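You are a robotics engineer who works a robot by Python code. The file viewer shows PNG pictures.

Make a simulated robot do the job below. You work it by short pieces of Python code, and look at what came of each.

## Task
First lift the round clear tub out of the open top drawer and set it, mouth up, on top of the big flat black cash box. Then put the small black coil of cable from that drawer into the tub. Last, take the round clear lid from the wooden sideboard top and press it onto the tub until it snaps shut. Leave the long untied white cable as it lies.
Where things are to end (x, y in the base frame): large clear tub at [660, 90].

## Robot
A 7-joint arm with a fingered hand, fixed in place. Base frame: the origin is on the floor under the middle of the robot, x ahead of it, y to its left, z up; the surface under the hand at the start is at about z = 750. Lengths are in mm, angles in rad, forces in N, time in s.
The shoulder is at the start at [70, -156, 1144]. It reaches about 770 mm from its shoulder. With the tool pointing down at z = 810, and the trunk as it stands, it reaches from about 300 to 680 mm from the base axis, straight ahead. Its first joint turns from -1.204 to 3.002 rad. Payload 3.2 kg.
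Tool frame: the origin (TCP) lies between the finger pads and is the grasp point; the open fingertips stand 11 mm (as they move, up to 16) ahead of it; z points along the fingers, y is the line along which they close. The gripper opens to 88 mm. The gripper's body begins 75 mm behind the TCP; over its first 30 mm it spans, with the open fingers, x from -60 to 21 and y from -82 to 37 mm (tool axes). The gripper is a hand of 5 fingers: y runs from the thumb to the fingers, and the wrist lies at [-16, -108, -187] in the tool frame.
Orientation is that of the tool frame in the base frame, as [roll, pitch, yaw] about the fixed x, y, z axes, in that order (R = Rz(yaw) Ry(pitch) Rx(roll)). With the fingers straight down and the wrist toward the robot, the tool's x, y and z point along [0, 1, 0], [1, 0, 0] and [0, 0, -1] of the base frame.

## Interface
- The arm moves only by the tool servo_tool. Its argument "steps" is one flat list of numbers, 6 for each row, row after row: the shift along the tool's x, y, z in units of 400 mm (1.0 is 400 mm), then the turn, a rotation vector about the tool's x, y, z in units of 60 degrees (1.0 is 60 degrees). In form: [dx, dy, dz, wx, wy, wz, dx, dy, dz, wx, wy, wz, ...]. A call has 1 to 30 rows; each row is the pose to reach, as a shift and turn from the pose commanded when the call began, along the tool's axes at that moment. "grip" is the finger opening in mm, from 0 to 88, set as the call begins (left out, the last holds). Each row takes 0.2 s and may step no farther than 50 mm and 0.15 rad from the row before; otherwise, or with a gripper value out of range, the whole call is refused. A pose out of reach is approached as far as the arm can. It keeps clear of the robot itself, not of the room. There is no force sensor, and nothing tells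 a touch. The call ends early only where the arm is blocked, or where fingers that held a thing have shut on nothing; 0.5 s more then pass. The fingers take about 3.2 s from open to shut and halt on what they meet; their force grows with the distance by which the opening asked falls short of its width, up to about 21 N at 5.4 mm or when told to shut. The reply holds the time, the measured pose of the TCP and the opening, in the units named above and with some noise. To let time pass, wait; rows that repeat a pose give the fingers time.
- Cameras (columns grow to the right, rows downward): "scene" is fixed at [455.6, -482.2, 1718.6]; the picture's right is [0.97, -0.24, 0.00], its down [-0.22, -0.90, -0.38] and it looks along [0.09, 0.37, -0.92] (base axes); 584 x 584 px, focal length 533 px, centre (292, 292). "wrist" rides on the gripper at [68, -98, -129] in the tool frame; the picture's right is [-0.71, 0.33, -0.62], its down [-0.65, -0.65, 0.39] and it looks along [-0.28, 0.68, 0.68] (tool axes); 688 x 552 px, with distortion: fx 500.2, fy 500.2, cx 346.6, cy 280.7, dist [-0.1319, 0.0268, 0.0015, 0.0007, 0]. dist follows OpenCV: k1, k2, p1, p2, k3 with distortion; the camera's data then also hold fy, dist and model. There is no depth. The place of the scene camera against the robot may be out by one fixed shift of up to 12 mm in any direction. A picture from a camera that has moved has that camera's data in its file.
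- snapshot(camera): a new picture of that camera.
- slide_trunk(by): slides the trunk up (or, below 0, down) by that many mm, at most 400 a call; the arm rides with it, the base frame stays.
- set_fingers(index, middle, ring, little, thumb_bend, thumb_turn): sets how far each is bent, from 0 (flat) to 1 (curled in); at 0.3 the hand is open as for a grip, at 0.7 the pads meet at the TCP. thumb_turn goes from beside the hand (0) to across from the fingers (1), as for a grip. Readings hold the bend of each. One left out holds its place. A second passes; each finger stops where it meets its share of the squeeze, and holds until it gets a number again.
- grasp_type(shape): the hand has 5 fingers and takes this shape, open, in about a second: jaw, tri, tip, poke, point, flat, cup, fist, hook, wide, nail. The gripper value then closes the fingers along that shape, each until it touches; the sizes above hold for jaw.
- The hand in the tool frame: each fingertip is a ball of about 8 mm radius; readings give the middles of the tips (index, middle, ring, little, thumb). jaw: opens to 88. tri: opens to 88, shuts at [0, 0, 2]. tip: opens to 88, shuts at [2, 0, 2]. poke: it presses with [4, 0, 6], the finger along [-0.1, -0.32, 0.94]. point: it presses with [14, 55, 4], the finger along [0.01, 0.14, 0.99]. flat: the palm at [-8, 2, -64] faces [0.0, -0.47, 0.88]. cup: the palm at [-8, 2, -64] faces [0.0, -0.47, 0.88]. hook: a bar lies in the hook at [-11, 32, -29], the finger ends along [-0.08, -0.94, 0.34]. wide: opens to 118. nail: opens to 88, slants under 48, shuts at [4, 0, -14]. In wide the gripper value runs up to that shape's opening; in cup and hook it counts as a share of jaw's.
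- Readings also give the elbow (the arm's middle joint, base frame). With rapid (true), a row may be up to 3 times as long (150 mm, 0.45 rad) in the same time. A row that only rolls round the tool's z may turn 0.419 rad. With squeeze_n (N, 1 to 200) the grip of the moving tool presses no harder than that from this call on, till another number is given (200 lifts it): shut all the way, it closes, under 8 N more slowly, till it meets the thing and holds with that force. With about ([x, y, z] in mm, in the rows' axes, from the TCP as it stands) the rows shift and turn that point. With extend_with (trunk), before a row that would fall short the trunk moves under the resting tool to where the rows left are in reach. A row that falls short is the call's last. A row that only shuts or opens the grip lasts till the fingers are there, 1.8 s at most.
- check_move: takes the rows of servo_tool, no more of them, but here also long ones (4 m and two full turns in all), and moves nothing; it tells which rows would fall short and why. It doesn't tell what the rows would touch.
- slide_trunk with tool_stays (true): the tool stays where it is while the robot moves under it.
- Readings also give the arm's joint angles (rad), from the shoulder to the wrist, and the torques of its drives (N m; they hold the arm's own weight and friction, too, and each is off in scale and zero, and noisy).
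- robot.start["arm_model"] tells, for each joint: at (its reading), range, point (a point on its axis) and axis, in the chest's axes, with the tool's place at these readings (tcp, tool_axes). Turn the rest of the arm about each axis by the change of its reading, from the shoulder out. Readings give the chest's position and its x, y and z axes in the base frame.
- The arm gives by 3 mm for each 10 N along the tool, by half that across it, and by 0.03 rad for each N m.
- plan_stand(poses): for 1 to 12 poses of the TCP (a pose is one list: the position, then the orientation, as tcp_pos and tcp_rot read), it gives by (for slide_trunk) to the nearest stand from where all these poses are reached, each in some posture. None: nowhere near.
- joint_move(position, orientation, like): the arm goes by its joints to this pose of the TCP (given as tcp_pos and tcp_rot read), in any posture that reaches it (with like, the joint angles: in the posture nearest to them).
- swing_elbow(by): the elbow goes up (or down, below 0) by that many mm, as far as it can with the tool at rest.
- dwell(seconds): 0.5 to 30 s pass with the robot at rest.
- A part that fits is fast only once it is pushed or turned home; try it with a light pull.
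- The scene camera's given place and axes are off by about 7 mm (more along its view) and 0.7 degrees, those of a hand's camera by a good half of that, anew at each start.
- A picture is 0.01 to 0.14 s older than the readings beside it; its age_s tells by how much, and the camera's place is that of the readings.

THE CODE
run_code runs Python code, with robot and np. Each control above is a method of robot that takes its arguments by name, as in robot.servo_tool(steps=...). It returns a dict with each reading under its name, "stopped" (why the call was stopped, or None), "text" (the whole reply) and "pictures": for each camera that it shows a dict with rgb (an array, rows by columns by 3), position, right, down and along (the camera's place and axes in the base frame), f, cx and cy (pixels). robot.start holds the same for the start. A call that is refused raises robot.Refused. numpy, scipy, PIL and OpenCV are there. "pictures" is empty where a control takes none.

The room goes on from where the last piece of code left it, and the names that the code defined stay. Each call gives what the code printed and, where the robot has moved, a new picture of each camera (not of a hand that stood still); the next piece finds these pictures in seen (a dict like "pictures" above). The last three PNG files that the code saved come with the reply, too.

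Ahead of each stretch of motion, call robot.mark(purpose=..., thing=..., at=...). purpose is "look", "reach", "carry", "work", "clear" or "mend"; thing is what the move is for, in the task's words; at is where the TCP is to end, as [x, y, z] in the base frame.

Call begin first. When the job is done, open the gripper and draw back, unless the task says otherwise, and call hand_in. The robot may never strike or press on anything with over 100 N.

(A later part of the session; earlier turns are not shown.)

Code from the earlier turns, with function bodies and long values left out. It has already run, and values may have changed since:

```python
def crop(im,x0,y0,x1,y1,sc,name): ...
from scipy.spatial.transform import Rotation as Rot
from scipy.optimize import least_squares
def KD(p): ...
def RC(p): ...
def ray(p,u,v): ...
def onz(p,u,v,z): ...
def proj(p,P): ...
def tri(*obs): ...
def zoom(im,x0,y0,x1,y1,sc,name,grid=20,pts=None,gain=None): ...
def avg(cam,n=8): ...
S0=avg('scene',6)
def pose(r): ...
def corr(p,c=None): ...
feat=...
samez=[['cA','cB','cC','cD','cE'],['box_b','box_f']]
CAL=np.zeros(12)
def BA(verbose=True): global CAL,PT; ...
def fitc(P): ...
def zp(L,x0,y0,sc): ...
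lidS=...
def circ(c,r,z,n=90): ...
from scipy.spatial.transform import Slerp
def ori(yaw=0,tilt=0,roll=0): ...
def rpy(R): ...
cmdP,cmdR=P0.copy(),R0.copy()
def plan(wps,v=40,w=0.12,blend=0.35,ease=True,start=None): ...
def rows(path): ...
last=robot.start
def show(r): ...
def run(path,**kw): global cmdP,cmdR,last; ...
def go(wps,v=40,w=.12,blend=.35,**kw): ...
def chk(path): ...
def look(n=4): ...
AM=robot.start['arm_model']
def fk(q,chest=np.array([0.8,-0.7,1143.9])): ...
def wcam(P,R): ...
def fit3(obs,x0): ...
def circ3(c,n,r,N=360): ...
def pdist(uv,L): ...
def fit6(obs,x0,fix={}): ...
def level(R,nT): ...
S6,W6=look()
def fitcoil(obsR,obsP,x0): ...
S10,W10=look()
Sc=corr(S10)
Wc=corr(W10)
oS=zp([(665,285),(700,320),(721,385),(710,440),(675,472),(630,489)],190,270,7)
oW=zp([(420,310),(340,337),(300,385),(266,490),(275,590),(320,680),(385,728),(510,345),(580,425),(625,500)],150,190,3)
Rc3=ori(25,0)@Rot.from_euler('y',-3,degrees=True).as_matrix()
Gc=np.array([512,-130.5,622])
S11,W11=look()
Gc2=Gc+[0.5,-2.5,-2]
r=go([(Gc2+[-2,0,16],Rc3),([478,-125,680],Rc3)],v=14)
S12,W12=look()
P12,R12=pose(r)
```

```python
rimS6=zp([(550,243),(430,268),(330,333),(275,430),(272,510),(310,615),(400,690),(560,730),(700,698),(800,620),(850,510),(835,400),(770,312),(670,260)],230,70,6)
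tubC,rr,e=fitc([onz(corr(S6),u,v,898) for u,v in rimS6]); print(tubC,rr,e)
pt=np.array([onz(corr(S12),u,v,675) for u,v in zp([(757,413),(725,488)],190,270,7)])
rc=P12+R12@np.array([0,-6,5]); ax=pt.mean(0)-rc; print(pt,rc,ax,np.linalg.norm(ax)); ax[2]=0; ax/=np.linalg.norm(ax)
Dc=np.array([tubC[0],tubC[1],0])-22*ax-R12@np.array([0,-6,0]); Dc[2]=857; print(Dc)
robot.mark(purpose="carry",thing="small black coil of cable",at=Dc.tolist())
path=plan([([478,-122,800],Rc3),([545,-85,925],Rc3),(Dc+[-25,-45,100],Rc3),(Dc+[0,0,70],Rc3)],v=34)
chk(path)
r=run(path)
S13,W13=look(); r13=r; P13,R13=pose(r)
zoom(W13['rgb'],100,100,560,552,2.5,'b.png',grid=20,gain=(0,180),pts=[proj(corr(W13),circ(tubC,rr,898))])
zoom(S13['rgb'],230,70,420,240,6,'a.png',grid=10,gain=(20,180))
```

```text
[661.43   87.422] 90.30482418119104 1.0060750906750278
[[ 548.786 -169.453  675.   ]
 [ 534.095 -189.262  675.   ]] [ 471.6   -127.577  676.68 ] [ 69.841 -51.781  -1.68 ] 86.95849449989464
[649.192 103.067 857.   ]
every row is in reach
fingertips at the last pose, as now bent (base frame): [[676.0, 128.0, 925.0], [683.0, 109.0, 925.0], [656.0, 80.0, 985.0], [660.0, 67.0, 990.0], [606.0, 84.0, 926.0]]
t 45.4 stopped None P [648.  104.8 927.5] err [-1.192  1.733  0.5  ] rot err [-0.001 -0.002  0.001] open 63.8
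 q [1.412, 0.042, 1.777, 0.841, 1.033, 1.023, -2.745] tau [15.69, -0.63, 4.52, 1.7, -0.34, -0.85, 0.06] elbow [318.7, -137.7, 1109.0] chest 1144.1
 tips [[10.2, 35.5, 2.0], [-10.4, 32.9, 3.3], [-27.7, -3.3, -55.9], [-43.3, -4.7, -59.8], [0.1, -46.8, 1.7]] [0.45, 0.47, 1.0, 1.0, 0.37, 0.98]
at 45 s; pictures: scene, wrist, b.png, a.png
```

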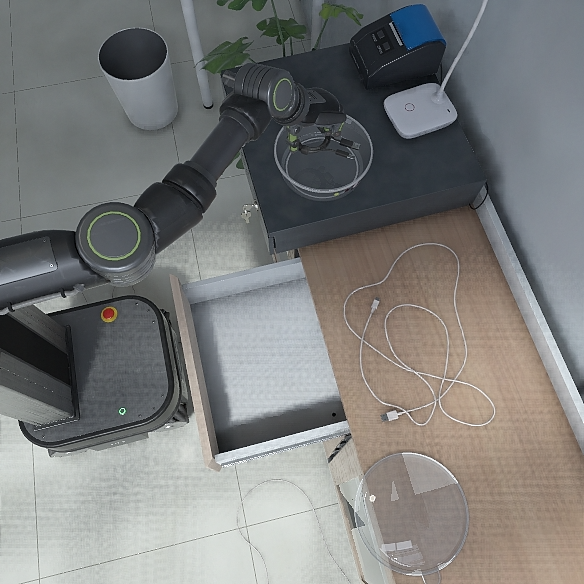

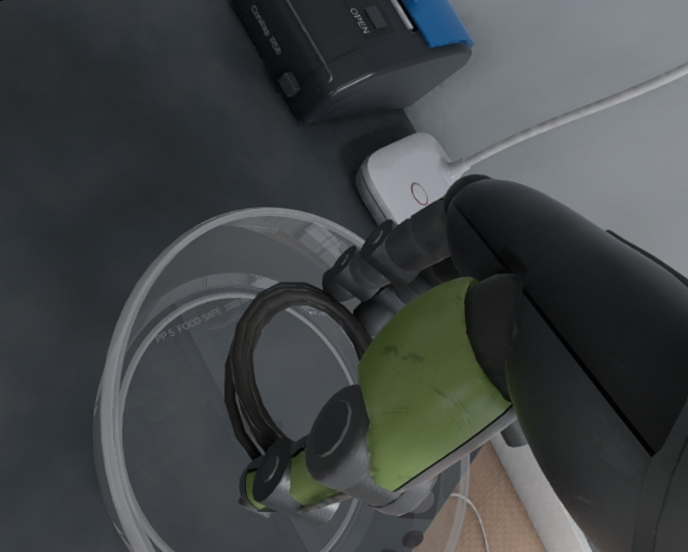

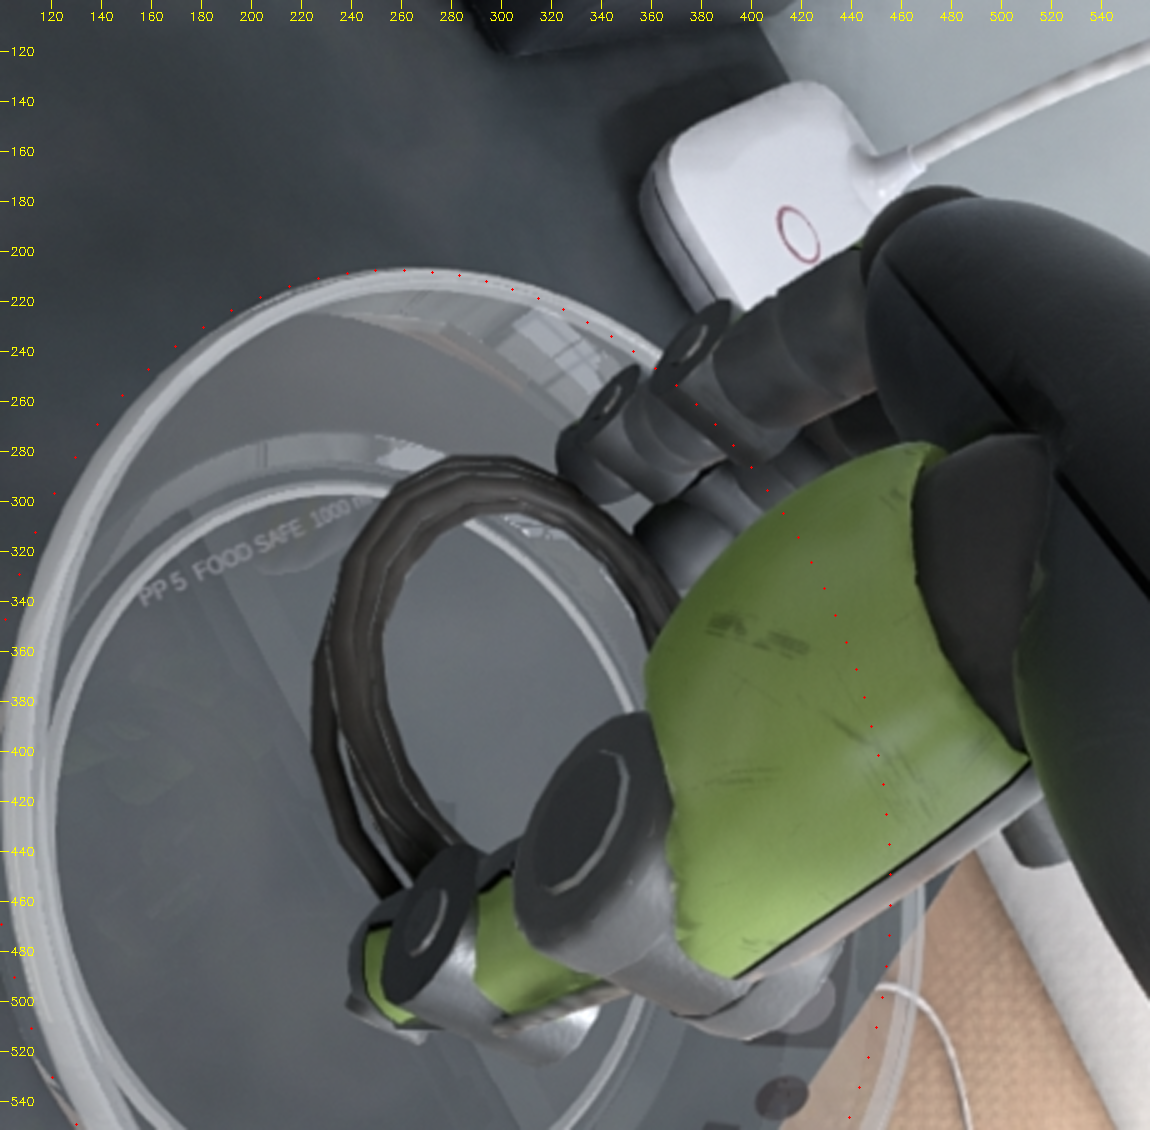

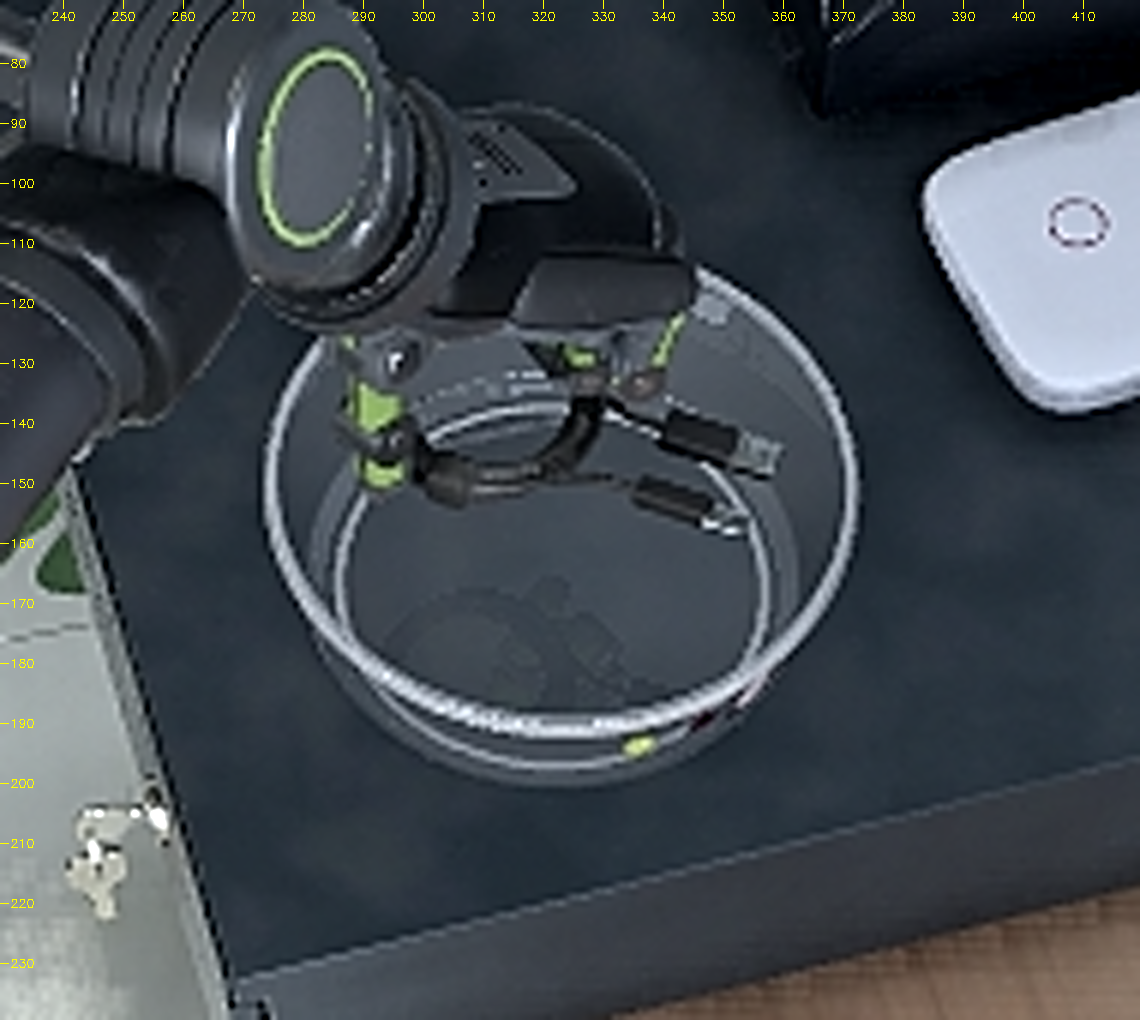

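```python
pt=np.array([onz(corr(S13),u,v,920) for u,v in zp([(778,460),(745,523)],230,70,6)]); print(pt,np.linalg.norm(pt[:,:2]-tubC,axis=1))
rimW13=zp([(420,267),(300,290),(200,350),(110,445),(40,580),(5,740),(10,900),(50,1060),(530,283),(640,340),(922,950),(905,1090)],100,100,2.5)
botW13=zp([(330,488),(220,510),(130,580),(70,690),(50,820),(70,980),(130,1090),(520,560),(600,650),(620,1050)],100,100,2.5)
botS6=zp([(550,408),(440,437),(365,505),(340,590),(440,738),(560,767),(670,740),(765,610),(745,510),(660,432)],230,70,6)
print(fit3([(corr(S6),rimS6),(corr(W13),rimW13)],[661,87,898,90]),fit3([(corr(S6),botS6),(corr(W13),botW13)],[661,87,848,69]))
if np.all(np.linalg.norm(pt[:,:2]-tubC,axis=1)<74):
    D2=Dc+[1,-2,1.5]
    r=go([(D2+[0,0,14],Rc3),(D2,Rc3)],v=14)
```

```text
[[721.173  61.533 920.   ]
 [705.047  42.229 920.   ]] [65.111 62.809]
(array([659.888,  83.417, 904.683,  90.229]), np.float64(1.1760765623395395)) (array([661.625,  83.818, 847.605,  68.882]), np.float64(0.6889295198406069))
t 47.0 stopped None P [649.4 101.3 861.2] err [-0.792  0.233  2.7  ] rot err [ 0.    -0.005  0.001] open 64.2
 q [1.297, 0.003, 1.758, 0.744, 0.97, 0.89, -2.763] tau [13.93, -1.73, 3.6, 1.41, -0.06, -0.43, -0.03] elbow [310.9, -128.2, 1081.6] chest 1143.5
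 tips [[10.2, 35.5, 2.0], [-10.4, 32.9, 3.3], [-27.7, -3.3, -55.9], [-43.3, -4.7, -59.8], [0.1, -46.8, 1.7]] [0.45, 0.47, 1.0, 1.0, 0.37, 0.98]
at 47 s; pictures: scene, wrist
```

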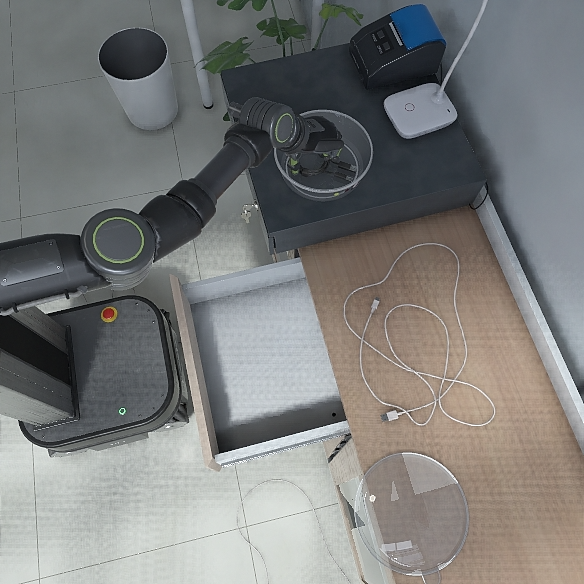

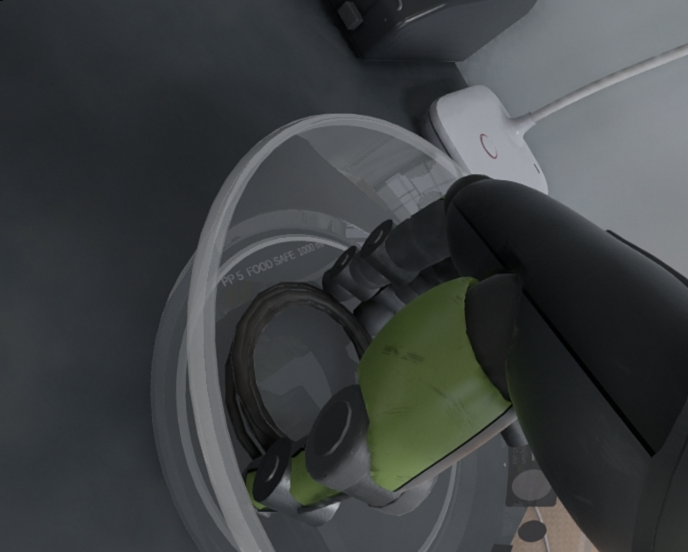

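```python
W14=seen['wrist']; r14=r
robot.mark(purpose="clear",thing="small black coil of cable",at=[645,95,945])
r=run([(D2+[0,0,3],Rc3)],grip=86)
r=go([(D2+[0,0,60],Rc3),([645,95,945],Rc3)],v=26)
S15,W15=look(); r15=r
lo=np.array(AM['range'])[:,0];hi=np.array(AM['range'])[:,1]
def ik(P,R,q0,cz,wq=0.5):
    ch=np.array([0.8,-0.7,cz]);q0=np.array(q0,float)
    def res(q):
        p,Rr,_,_=fk(q,ch); return np.concatenate([p-P,200*Rot.from_matrix(Rr@R.T).as_rotvec(),wq*(q-q0)])
    o=least_squares(res,np.clip(q0,lo+.06,hi-.06),bounds=(lo+.05,hi-.05)); 
    return o.x,np.linalg.norm(o.fun[:6]),fk(o.x,ch)[2]
rng=np.random.default_rng(0)
def sols(P,R,cz,n=14):
    out=[]
    for i in range(n):
        q,e,pts=ik(np.array(P,float),R,lo+(hi-lo)*rng.random(7),cz,0.05)
        if e<1: out.append((q,pts[3],pts[5]))
    return sorted(out,key=lambda s:s[1][2])
for name,P,R in (('lid',[564,-548,760],ori(-10,90,180)),('tub',[557,75,912],ori(10,90,180))):
  for cz in (1144,1040,940):
    print(name,cz)
    for q,e,w in sols(P,R,cz,10): print('  ',q.round(2),e.round(),w.round())
```

```text
t 47.6 stopped None P [649.4 101.4 861.2] err [-0.792  0.333 -0.3  ] rot err [-0.    -0.003  0.001] open 67.7
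 q [1.297, 0.005, 1.756, 0.747, 0.972, 0.892, -2.761] tau [15.15, -1.02, 4.01, 2.04, -0.2, -0.62, 0.06] elbow [310.9, -128.2, 1081.6] chest 1143.4
 tips [[10.3, 35.9, 1.7], [-10.0, 35.4, 3.0], [-27.7, -3.3, -55.9], [-43.3, -4.7, -59.8], [0.4, -50.7, 2.0]] [0.44, 0.45, 1.0, 1.0, 0.34, 0.98]
t 49.3 stopped None P [645.2  95.4 946.7] err [0.2 0.4 1.7] rot err [ 0.001 -0.006 -0.001] open 86.0
 q [1.435, 0.096, 1.789, 0.92, 1.04, 1.063, -2.731] tau [16.25, -1.15, 5.05, 1.23, -0.2, -0.63, -0.06] elbow [317.6, -152.5, 1114.9] chest 1143.4
 tips [[8.6, 49.5, -1.0], [-9.9, 50.7, 2.9], [-28.3, -5.3, -48.5], [-41.9, -6.3, -52.8], [0.1, -51.7, 2.4]] [0.31, 0.3, 0.96, 0.97, 0.32, 0.97]
lid 1144
   [ 0.48  0.51 -2.52  0.64  0.92  0.68 -1.12] [ 186. -292.  970.] [ 383. -500.  868.]
   [ 0.63  1.01  2.08  0.64 -0.41 -0.28  1.79] [ 171. -353. 1029.] [ 383. -500.  868.]
   [ 0.65  1.02  2.02  0.64  2.81  0.27 -1.39] [ 172. -354. 1031.] [ 383. -500.  868.]
   [ 0.79  1.04  1.69  0.64  0.11 -0.27  1.51] [ 179. -356. 1042.] [ 383. -500.  868.]
   [ 0.99  1.03  1.25  0.64 -2.49  0.3  -1.9 ] [ 191. -355. 1054.] [ 383. -500.  868.]
   [ 1.19  0.95  0.72  0.64 -1.93  0.38 -2.1 ] [ 209. -348. 1066.] [ 383. -500.  868.]
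   [ 1.3   0.7  -0.12  0.64 -1.17  0.61 -2.09] [ 244. -318. 1068.] [ 383. -500.  868.]
   [ 1.3   0.82  0.21  0.64 -1.46  0.51 -2.14] [ 231. -333. 1071.] [ 383. -500.  868.]
lid 1040
   [ 1.03  0.14 -1.61  1.13 -0.12  1.14 -1.39] [ 278. -219.  917.] [ 383. -500.  868.]
   [ 0.88  1.39  1.8   1.13 -1.03 -0.21  2.63] [ 130. -395.  999.] [ 383. -500.  868.]
   [ 1.57  1.36  0.94  1.13  2.81  0.14 -1.02] [ 144. -394. 1024.] [ 383. -500.  868.]
   [ 1.88  1.26  0.45  1.13  0.59 -0.15  1.38] [ 161. -389. 1044.] [ 383. -500.  868.]
   [ 1.93  0.72 -0.36  1.13  1.84 -0.58  0.95] [ 247. -328. 1079.] [ 383. -500.  868.]
   [ 1.93  0.73 -0.36  1.13  1.84 -0.58  0.95] [ 247. -328. 1079.] [ 383. -500.  868.]
lid 940
   [ 0.43  1.54  2.52  1.32  1.7   0.45 -0.13] [ 101. -404.  928.] [ 383. -500.  868.]
   [ 1.36  1.55  1.55  1.32  1.74  0.43 -0.14] [ 102. -404.  933.] [ 383. -500.  868.]
   [ 2.65  1.48  0.16  1.32 -1.25 -0.35  2.95] [ 107. -403.  952.] [ 383. -500.  868.]
   [ 2.65  1.48  0.16  1.32 -1.25 -0.35  2.95] [ 107. -403.  952.] [ 383. -500.  868.]
   [ 2.69  1.29 -0.08  1.32 -0.73 -0.22  2.65] [ 124. -395.  988.] [ 383. -500.  868.]
   [ 2.67  1.22 -0.14  1.32 -0.41 -0.19  2.41] [ 132. -391. 1000.] [ 383. -500.  868.]
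   [ 2.24  0.55 -0.64  1.32 -1.43  0.63 -1.96] [ 242. -301. 1049.] [ 383. -500.  868.]
tub 1144
   [ 0.25 -0.06  2.48  1.8   2.81 -1.21 -2.63] [ 153. -124.  911.] [ 370.   58. 1020.]
   [ 1.29  0.42  1.46  1.8  -2.81 -1.21 -1.64] [ 298. -231. 1076.] [ 370.   58. 1020.]
   [1.41 0.4  1.34 1.8  0.39 1.18 1.59] [ 305. -227. 1099.] [ 370.   59. 1020.]
   [2.   0.06 0.76 1.8  0.67 0.9  2.15] [ 305. -152. 1229.] [ 370.   59. 1020.]
   [ 2.21 -0.21  0.56  1.8  -2.4  -0.71 -0.69] [ 277.  -89. 1268.] [ 370.   58. 1020.]
   [ 2.29 -0.35  0.48  1.8  -2.39 -0.61 -0.52] [ 258.  -58. 1277.] [ 370.   58. 1020.]
tub 1040
   [1.03 0.35 2.01 1.9  0.31 1.49 1.06] [ 284. -217.  927.] [ 370.   59. 1020.]
   [2.02 0.33 1.1  1.9  0.86 1.05 1.72] [ 295. -213. 1134.] [ 370.   59. 1020.]
   [2.3  0.14 0.85 1.9  0.99 0.83 1.93] [ 268. -170. 1192.] [ 370.   59. 1020.]
   [ 2.57 -0.16  0.62  1.9   1.1   0.54  2.2 ] [ 221. -100. 1232.] [ 370.   59. 1020.]
   [ 2.69 -0.35  0.53  1.9   1.09  0.36  2.41] [ 191.  -57. 1236.] [ 370.   59. 1020.]
   [ 2.69 -0.35  0.53  1.9  -2.05 -0.36 -0.74] [ 190.  -57. 1236.] [ 370.   58. 1020.]
   [ 2.65 -0.28  0.56  1.9  -2.04 -0.42 -0.82] [ 202.  -72. 1236.] [ 370.   58. 1020.]
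tub 940
   [1.7  0.43 1.69 1.86 0.86 1.41 1.28] [ 305. -235.  976.] [ 370.   59. 1020.]
   [2.18 0.38 1.24 1.86 1.15 1.1  1.49] [ 272. -224. 1071.] [ 370.   59. 1020.]
   [2.42 0.27 1.01 1.86 1.3  0.9  1.58] [ 243. -200. 1116.] [ 370.   59. 1020.]
   [ 2.68  0.07  0.78  1.86 -1.63 -0.63 -1.5 ] [ 200. -154. 1154.] [ 370.   58. 1020.]
   [ 2.92 -0.23  0.57  1.86  1.92  0.31  1.54] [ 146.  -84. 1167.] [ 370.   59. 1020.]
at 49 s; pictures: scene, wrist
```

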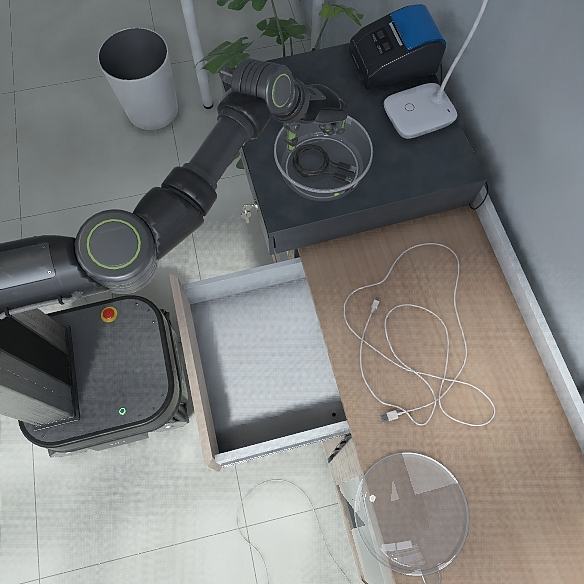

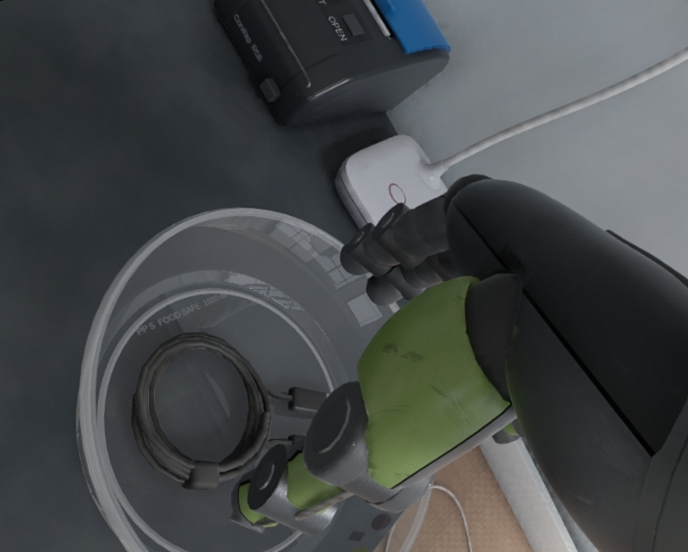

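```python
Sc=corr(S0)
for z in (752,760): print(z,fitc([onz(Sc,u,v,z) for u,v in lidS]))
print('edge',[onz(Sc,u,v,750) for u,v in [(346.5,420),(395,583)]])
ah=np.array([0,.6,.8])
RL=ori(-5,90,180)
Ra=cmdR.copy(); Rb=RL@Rot.from_rotvec(-np.pi*ah).as_matrix()
sl=Slerp([0,1],Rot.from_matrix(np.array([Ra,Rb])))
from scipy.interpolate import CubicSpline
PL0=np.array([495,-538,790.])
cs=CubicSpline([0,.25,.55,.82,1],np.array([cmdP,[575,-30,955],[520,-260,920],[495,-460,850],PL0]),bc_type='natural')
n=25; wt=np.ones(n); wt[0]=wt[-1]=.5; ss=np.minimum(np.cumsum(wt)/wt.sum(),1)
path=[(cs(s),sl(s).as_matrix()@Rot.from_rotvec(np.pi*s*ah).as_matrix()) for s in ss]
pp=[(cmdP,cmdR)]+path
print(max(np.linalg.norm(a[0]-b[0]) for a,b in zip(pp,pp[1:])),max(Rot.from_matrix(a[1].T@b[1]).magnitude() for a,b in zip(pp,pp[1:])))
q=np.array(last['joint angles'])
for P,R in path[::3]:
    q,e,pts=ik(P,R,q,1143.5); print(q.round(2),round(e,1),pts[3].round(),pts[5].round(),(P+R@[68,-98,-129]).round())
chk(path)
```

```text
752 (array([ 645.895, -550.597]), np.float64(95.62381654070377), np.float64(0.5060968506900504))
760 (array([ 644.343, -550.104]), np.float64(94.83093834788879), np.float64(0.5019004781660855))
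edge [array([ 584.108, -379.507,  750.   ]), array([ 587.057, -645.141,  750.   ])]
36.242026492165756 0.14894130717600065
[ 1.42  0.17  1.79  1.02  1.02  1.08 -2.63] 0.0 [ 318. -170. 1112.] [ 542.   33. 1133.] [ 521.  115. 1074.]
[ 1.3   0.52  1.88  1.51  0.9   1.18 -2.07] 0.0 [ 293. -256. 1091.] [ 493.  -31. 1131.] [ 503.   65. 1094.]
[ 1.15  0.85  1.99  1.85  0.85  1.17 -1.62] 0.0 [ 241. -326. 1079.] [ 444. -104. 1120.] [ 488.  -12. 1107.]
[ 1.    1.23  2.04  2.06  0.88  0.98 -1.22] 0.0 [ 166. -382. 1097.] [ 401. -190. 1097.] [ 474. -118. 1105.]
[ 0.92  1.57  1.96  2.09  0.94  0.65 -0.86] 0.0 [  96. -404. 1137.] [ 364. -281. 1064.] [ 456. -243. 1088.]
[ 0.87  1.73  1.82  1.95  1.07  0.33 -0.63] 0.0 [  64. -405. 1158.] [ 334. -367. 1024.] [ 433. -370. 1054.]
[ 0.95  1.71  1.6   1.7   1.74  0.12 -0.92] 0.0 [  64. -406. 1149.] [ 315. -438.  981.] [ 405. -480. 1006.]
[ 0.68  1.59  1.74  1.43  0.36 -0.14  0.9 ] 0.1 [  88. -405. 1130.] [ 308. -482.  935.] [ 379. -556.  945.]
[ 0.62  1.44  1.74  1.18  0.58 -0.24  1.05] 0.0 [ 109. -399. 1098.] [ 310. -506.  898.] [ 361. -594.  888.]
every row is in reach
fingertips at the last pose, as now bent (base frame): [[494.0, -547.0, 742.0], [499.0, -528.0, 740.0], [450.0, -506.0, 796.0], [446.0, -491.0, 798.0], [497.0, -538.0, 843.0]]
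at 49 s; pictures: scene, wrist
```

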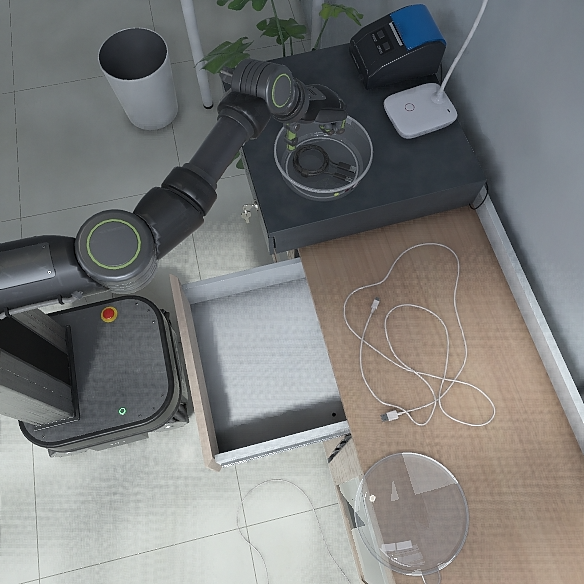

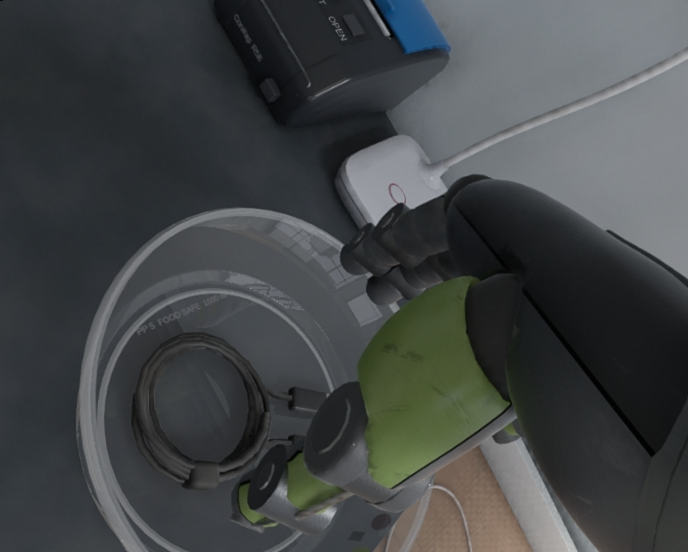

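```python
n=26; wt=np.ones(n); wt[0]=wt[-1]=.5; ss=np.minimum(np.cumsum(wt)/wt.sum(),1)
path=[(cs(s),sl(s).as_matrix()@Rot.from_rotvec(np.pi*s*ah).as_matrix()) for s in ss]
robot.mark(purpose="reach",thing="round clear lid",at=PL0.tolist())
r=run(path,grip=44)
S16,W16=look(6); r16=r; P16,R16=pose(r)
zoom(W16['rgb'],100,60,500,460,3,'b.png',grid=20,pts=[proj(corr(W16),circ((644.3,-550.1),94.8,760))])
zoom(S16['rgb'],100,400,490,584,3,'a.png',grid=20)
```

```text
t 55.6 stopped None P [ 496.  -537.2  790.5] err [1.  0.8 0.5] rot err [0.002 0.002 0.006] open 43.8
 q [2.937, 1.854, -0.293, 1.187, 2.609, 0.23, -1.283] tau [5.94, -12.2, 5.58, 0.29, 0.27, -0.41, 0.02] elbow [81.7, -392.9, 1063.3] chest 1143.7
 tips [[9.8, 30.7, 3.2], [-8.8, 30.3, 4.2], [-28.3, -5.3, -48.5], [-41.9, -6.3, -52.8], [0.4, -30.2, 1.5]] [0.5, 0.5, 0.96, 0.97, 0.5, 1.0]
at 56 s; pictures: scene, wrist, b.png, a.png
```

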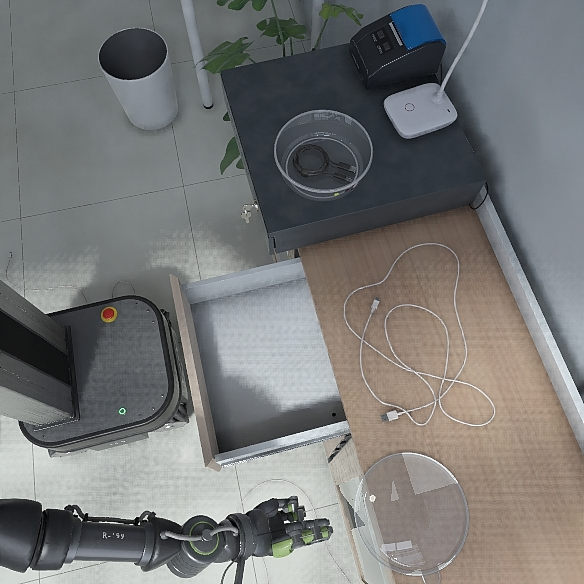

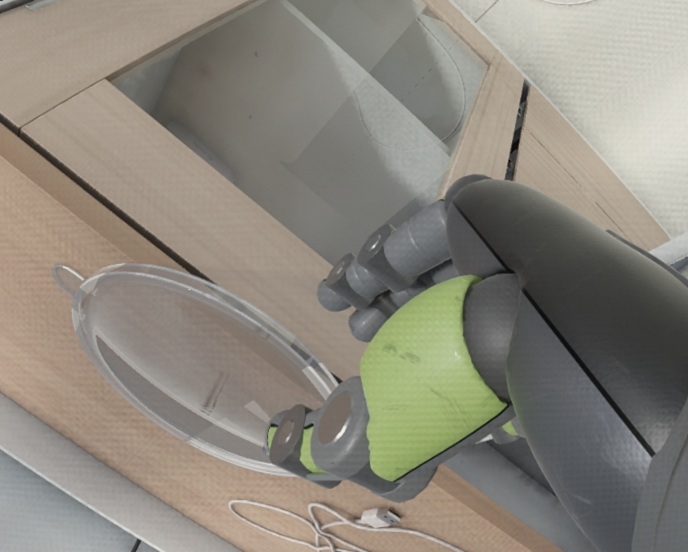

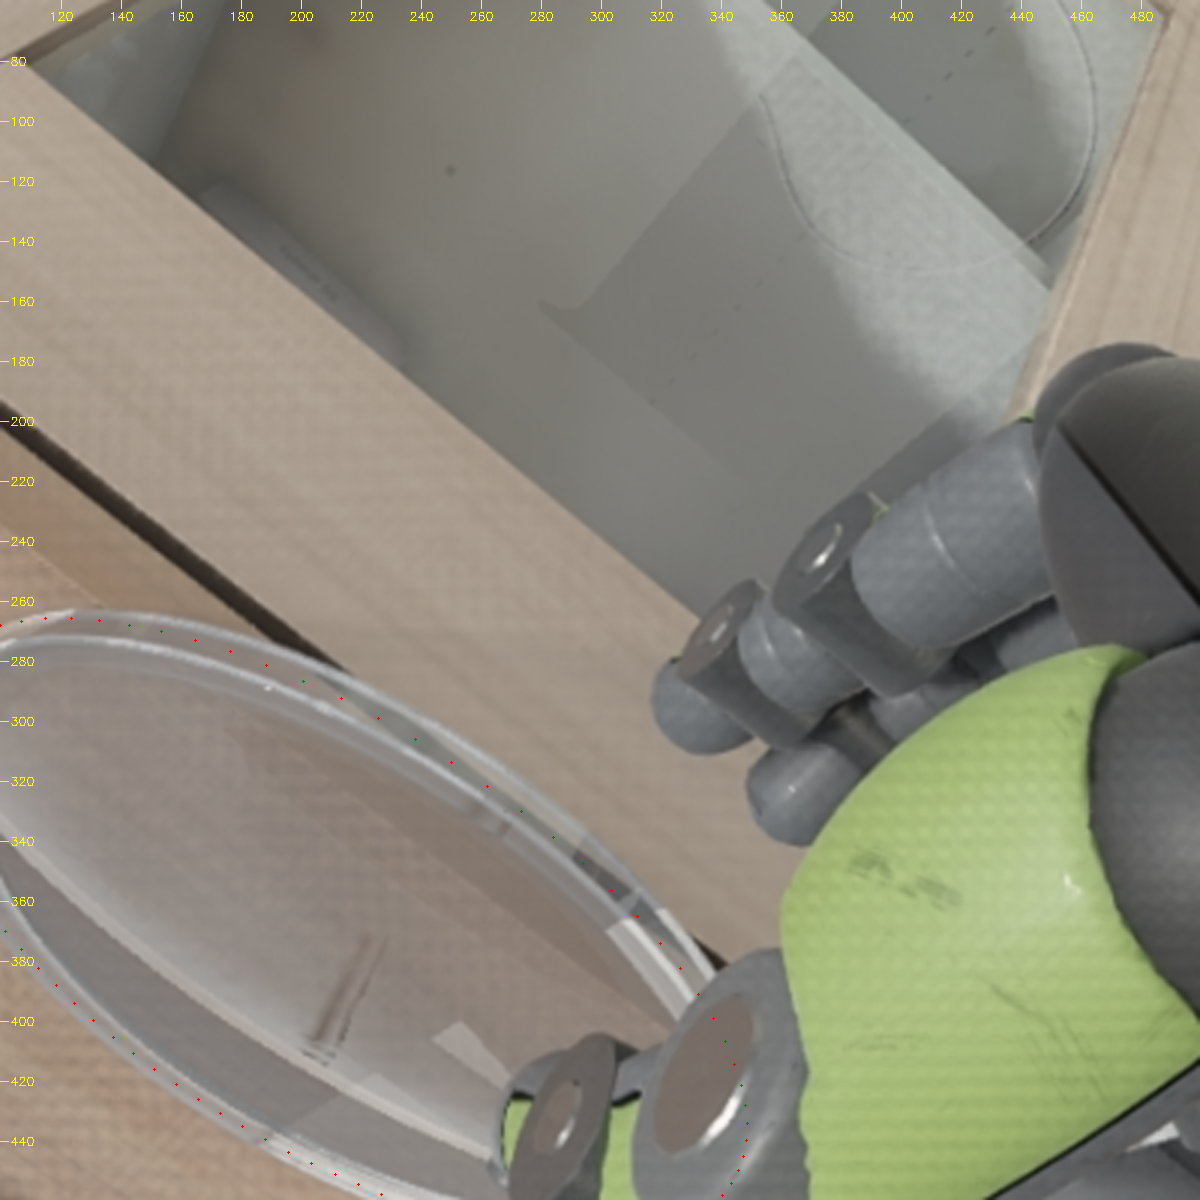

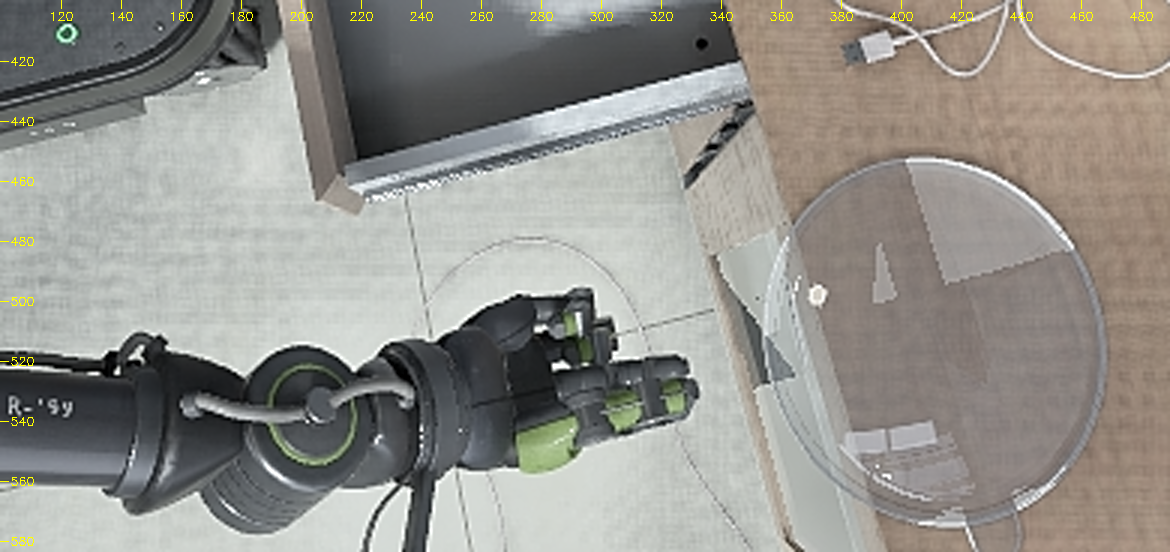

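```python
zoom(W16['rgb'],40,240,360,500,4,'b.png',grid=20,gain=(80,220))
zoom(W16['rgb'],210,470,470,552,5,'a.png',grid=20,gain=(60,220))
RT=ori(10,90,180)
A=lambda *a: np.array(a,float)
chk([(A(520,-545,760),RL),(A(545,-545,760),RL),(A(566,-545,760),RL),(A(560,-540,800),RL),(A(530,-400,900),ori(0,90,180)),(A(520,-200,960),ori(5,90,180)),(A(540,0,960),RT),(A(557,70,940),RT),(A(557,70,912),RT)])
```

```text
would fall short: row 1, 2, 3, 4, 5 (row 1: joint 1 at its end (1 is at the shoulder); short by 30.0 mm and 0.0 rad; another posture of the arm reaches the last pose; with extend_with the robot looks for a place from which the rows are in reach)
fingertips at the last pose, as now bent (base frame): [[561.0, 62.0, 883.0], [559.0, 80.0, 883.0], [504.0, 90.0, 918.0], [497.0, 103.0, 920.0], [558.0, 71.0, 943.0]]
at 56 s; pictures: scene, wrist, b.png, a.png
```

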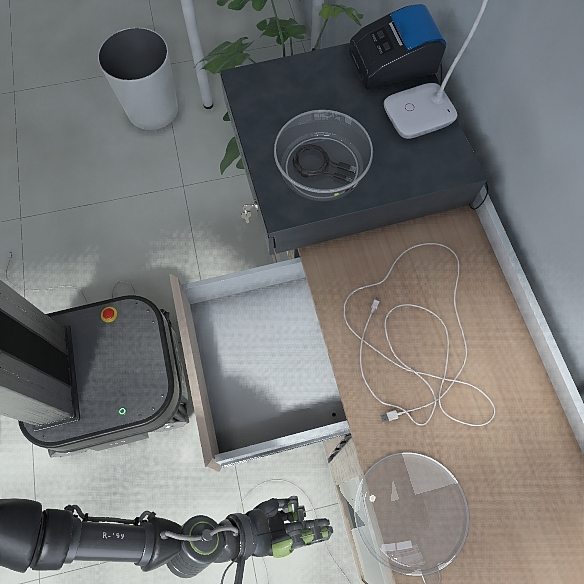

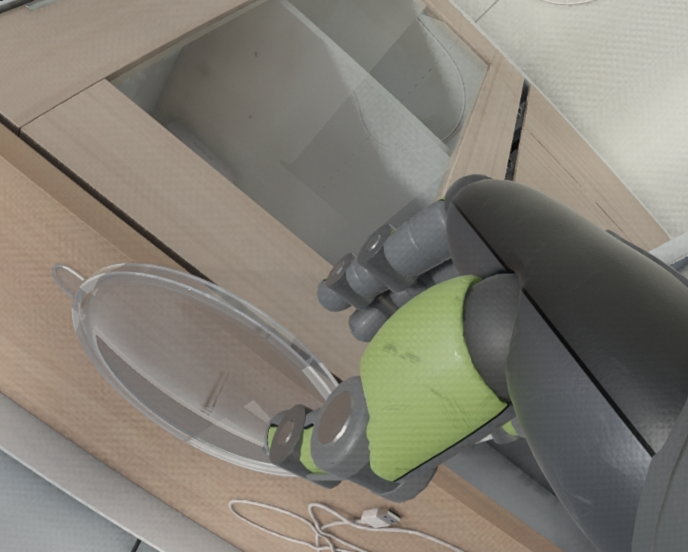

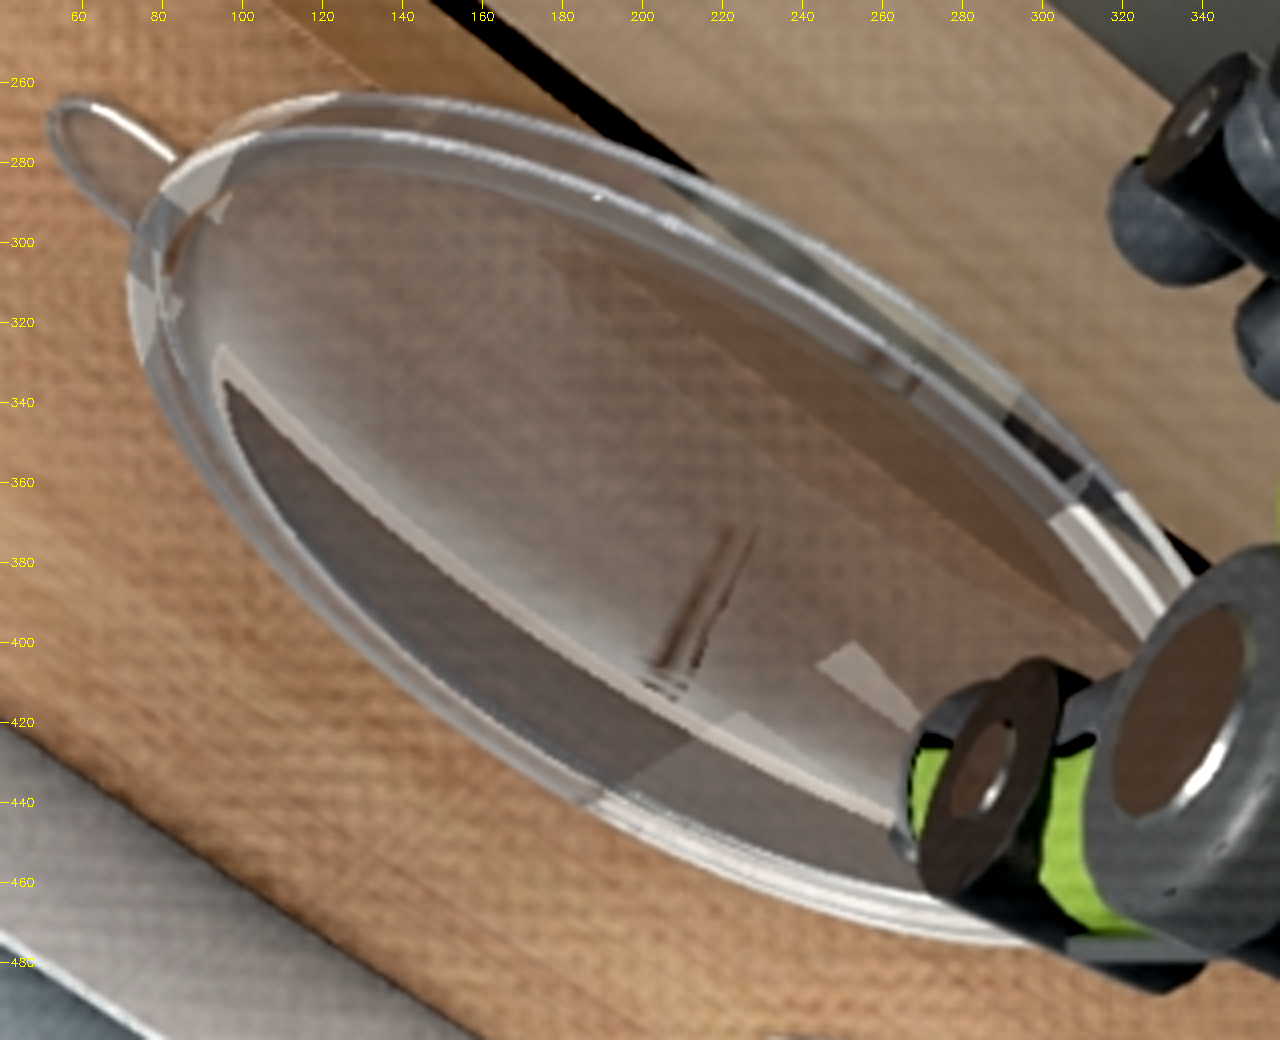

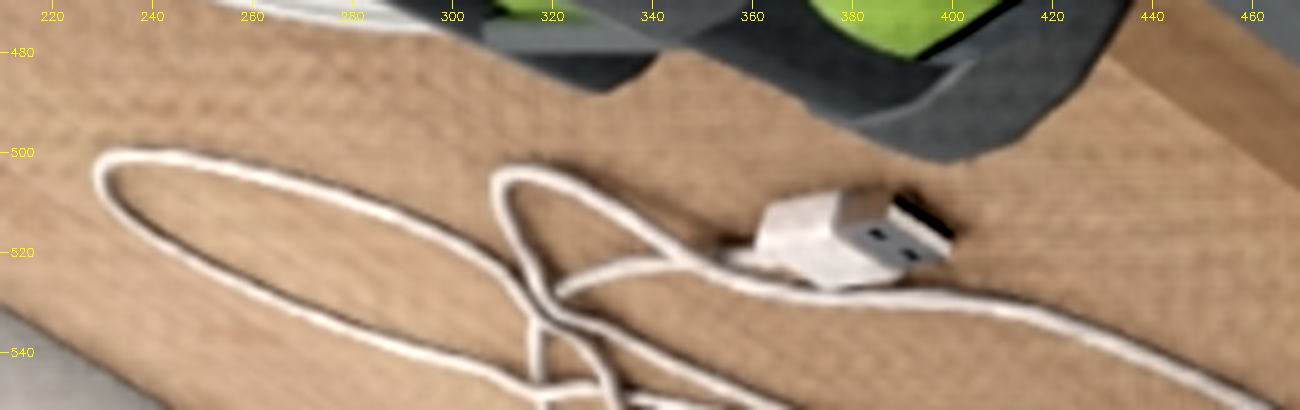

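```python
ch=np.array([0.8,-0.7,1143.7])
def ikfix(P,R,q0,j,val):
    def res(q):
        p,Rr,_,_=fk(q,ch); return np.concatenate([p-P,200*Rot.from_matrix(Rr@R.T).as_rotvec(),[100*(q[j]-val)],0.01*(q-q0)])
    o=least_squares(res,q0); return o.x,np.linalg.norm(o.fun[:6]),fk(o.x,ch)[2]
q=np.array(last['joint angles']);q16=q.copy();Pm,Rm,_,_=fk(q,ch);print(Pm)
for v in np.arange(2.9,0.3,-0.1):
    q,e,pts=ikfix(Pm,Rm,q,0,v); print(q.round(2),round(e,1),pts[3].round())
feat['cC'].append((W16,317.3,548.3)); feat['cF']=[(S0,406,411.5),(W16,346.5,521.8)]; feat['usbA']=[(S0,380.5,418),(W16,393.5,515.5)]
samez[0].append('cF')
feat['btn'].append((W13,418.8,193.3))
BA(False); print(CAL,{k:PT[k] for k in ('hole','cA','cF','usbA','box_f','btn')})
Sc=corr(S0);Wc=corr(W16)
lbot=zp([(330,93),(420,95),(560,123),(700,175),(850,260),(1000,375),(1120,490),(1190,572),(250,115)],40,240,4)
ltop=zp([(330,127),(420,135),(560,170),(700,228),(850,320),(1000,435),(1080,508),(1160,605),(130,290),(145,370),(220,510),(350,650),(580,805),(750,888),(950,942)],40,240,4)
print(fit3([(Sc,lidS),(Wc,lbot)],[644,-550,752,95]),fit3([(Sc,lidS),(Wc,ltop)],[644,-550,762,95]))
for z in (750,753): print([onz(Wc,u,v,z) for u,v in zp([(270,0),(380,90)],40,240,4)+zp([(1110,50),(1300,190)],210,470,5)])
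```

```text
[ 495.595 -535.646  791.6  ]
[ 2.9   1.9  -0.2   1.19  2.42  0.25 -1.15] 0.0 [  76. -389. 1055.]
[ 2.83  2.   -0.    1.21  2.06  0.31 -0.93] 3.3 [  65. -382. 1037.]
[ 2.77  1.95 -0.    1.25  2.13  0.26 -0.94] 8.4 [  62. -386. 1047.]
[ 2.69  1.9  -0.    1.29  2.26  0.22 -1.  ] 13.7 [  61. -391. 1060.]
[ 2.6   1.81 -0.    1.33  2.53  0.16 -1.17] 19.4 [  64. -397. 1079.]
[ 2.45  1.66 -0.    1.36  3.37  0.13 -1.83] 25.0 [  78. -403. 1109.]
[ 2.23  1.43 -0.    1.35  4.28  0.24 -2.48] 23.9 [ 114. -402. 1143.]
[ 2.1   1.32 -0.    1.32  4.5   0.33 -2.56] 18.7 [ 138. -396. 1152.]
[ 2.01  1.24 -0.    1.29  4.6   0.4  -2.57] 13.5 [ 154. -391. 1153.]
[ 1.94  1.19 -0.    1.25  4.66  0.46 -2.56] 8.5 [ 167. -386. 1152.]
[ 1.87  1.14 -0.    1.21  4.71  0.52 -2.54] 3.6 [ 177. -382. 1148.]
[ 1.8   1.23  0.18  1.19  4.56  0.46 -2.52] 0.0 [ 161. -388. 1137.]
[ 1.7   1.33  0.4   1.19  4.37  0.38 -2.46] 0.0 [ 143. -394. 1128.]
[ 1.6   1.37  0.56  1.19  4.26  0.34 -2.42] 0.0 [ 135. -396. 1122.]
[ 1.5   1.39  0.7   1.19  4.18  0.32 -2.38] 0.0 [ 130. -397. 1119.]
[ 1.4   1.41  0.83  1.19  4.11  0.3  -2.35] 0.0 [ 126. -398. 1116.]
[ 1.3   1.42  0.96  1.19  4.06  0.29 -2.31] 0.0 [ 122. -398. 1113.]
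[ 1.2   1.43  1.08  1.19  4.    0.28 -2.28] 0.0 [ 120. -399. 1111.]
[ 1.1   1.44  1.2   1.19  3.95  0.27 -2.25] 0.0 [ 117. -399. 1109.]
[ 1.    1.44  1.31  1.19  3.9   0.26 -2.22] 0.0 [ 115. -399. 1107.]
[ 0.9   1.45  1.43  1.19  3.85  0.25 -2.19] 0.0 [ 113. -399. 1105.]
[ 0.8   1.45  1.54  1.19  3.8   0.24 -2.16] 0.0 [ 111. -399. 1103.]
[ 0.7   1.45  1.66  1.19  3.75  0.24 -2.12] 0.0 [ 110. -399. 1101.]
[ 0.6   1.44  1.77  1.19  3.7   0.23 -2.09] 0.0 [ 108. -399. 1099.]
[ 0.5   1.44  1.89  1.19  3.64  0.23 -2.04] 0.0 [ 106. -399. 1097.]
[ 0.4   1.44  2.01  1.19  3.57  0.22 -2.  ] 0.0 [ 104. -399. 1095.]
[ 3.968 -7.206 -0.207  0.015 -0.002 -0.005  4.557  2.163 -3.129 -0.002 -0.003  0.011] {'hole': array([ 580.216, -347.196,  611.606]), 'cA': array([ 656.04 , -244.743,  755.726]), 'cF': array([ 693.861, -392.467,  757.237]), 'usbA': array([ 644.294, -390.678,  756.802]), 'box_f': array([530.317, -31.457, 846.925]), 'btn': array([861.492, 162.114, 871.474])}
(array([ 649.151, -549.964,  752.098,   95.709]), np.float64(1.3165564086380241)) (array([ 647.611, -549.327,  759.473,   95.083]), np.float64(1.2471995806978178))
[array([ 591.145, -639.885,  750.   ]), array([ 591.808, -622.042,  750.   ]), array([ 587.32 , -410.407,  750.   ]), array([ 588.097, -375.131,  750.   ])]
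[array([ 586.193, -638.836,  753.   ]), array([ 586.842, -621.372,  753.   ]), array([ 582.449, -414.236,  753.   ]), array([ 583.21 , -379.709,  753.   ])]
at 56 s; pictures: none, as the robot has not moved
```

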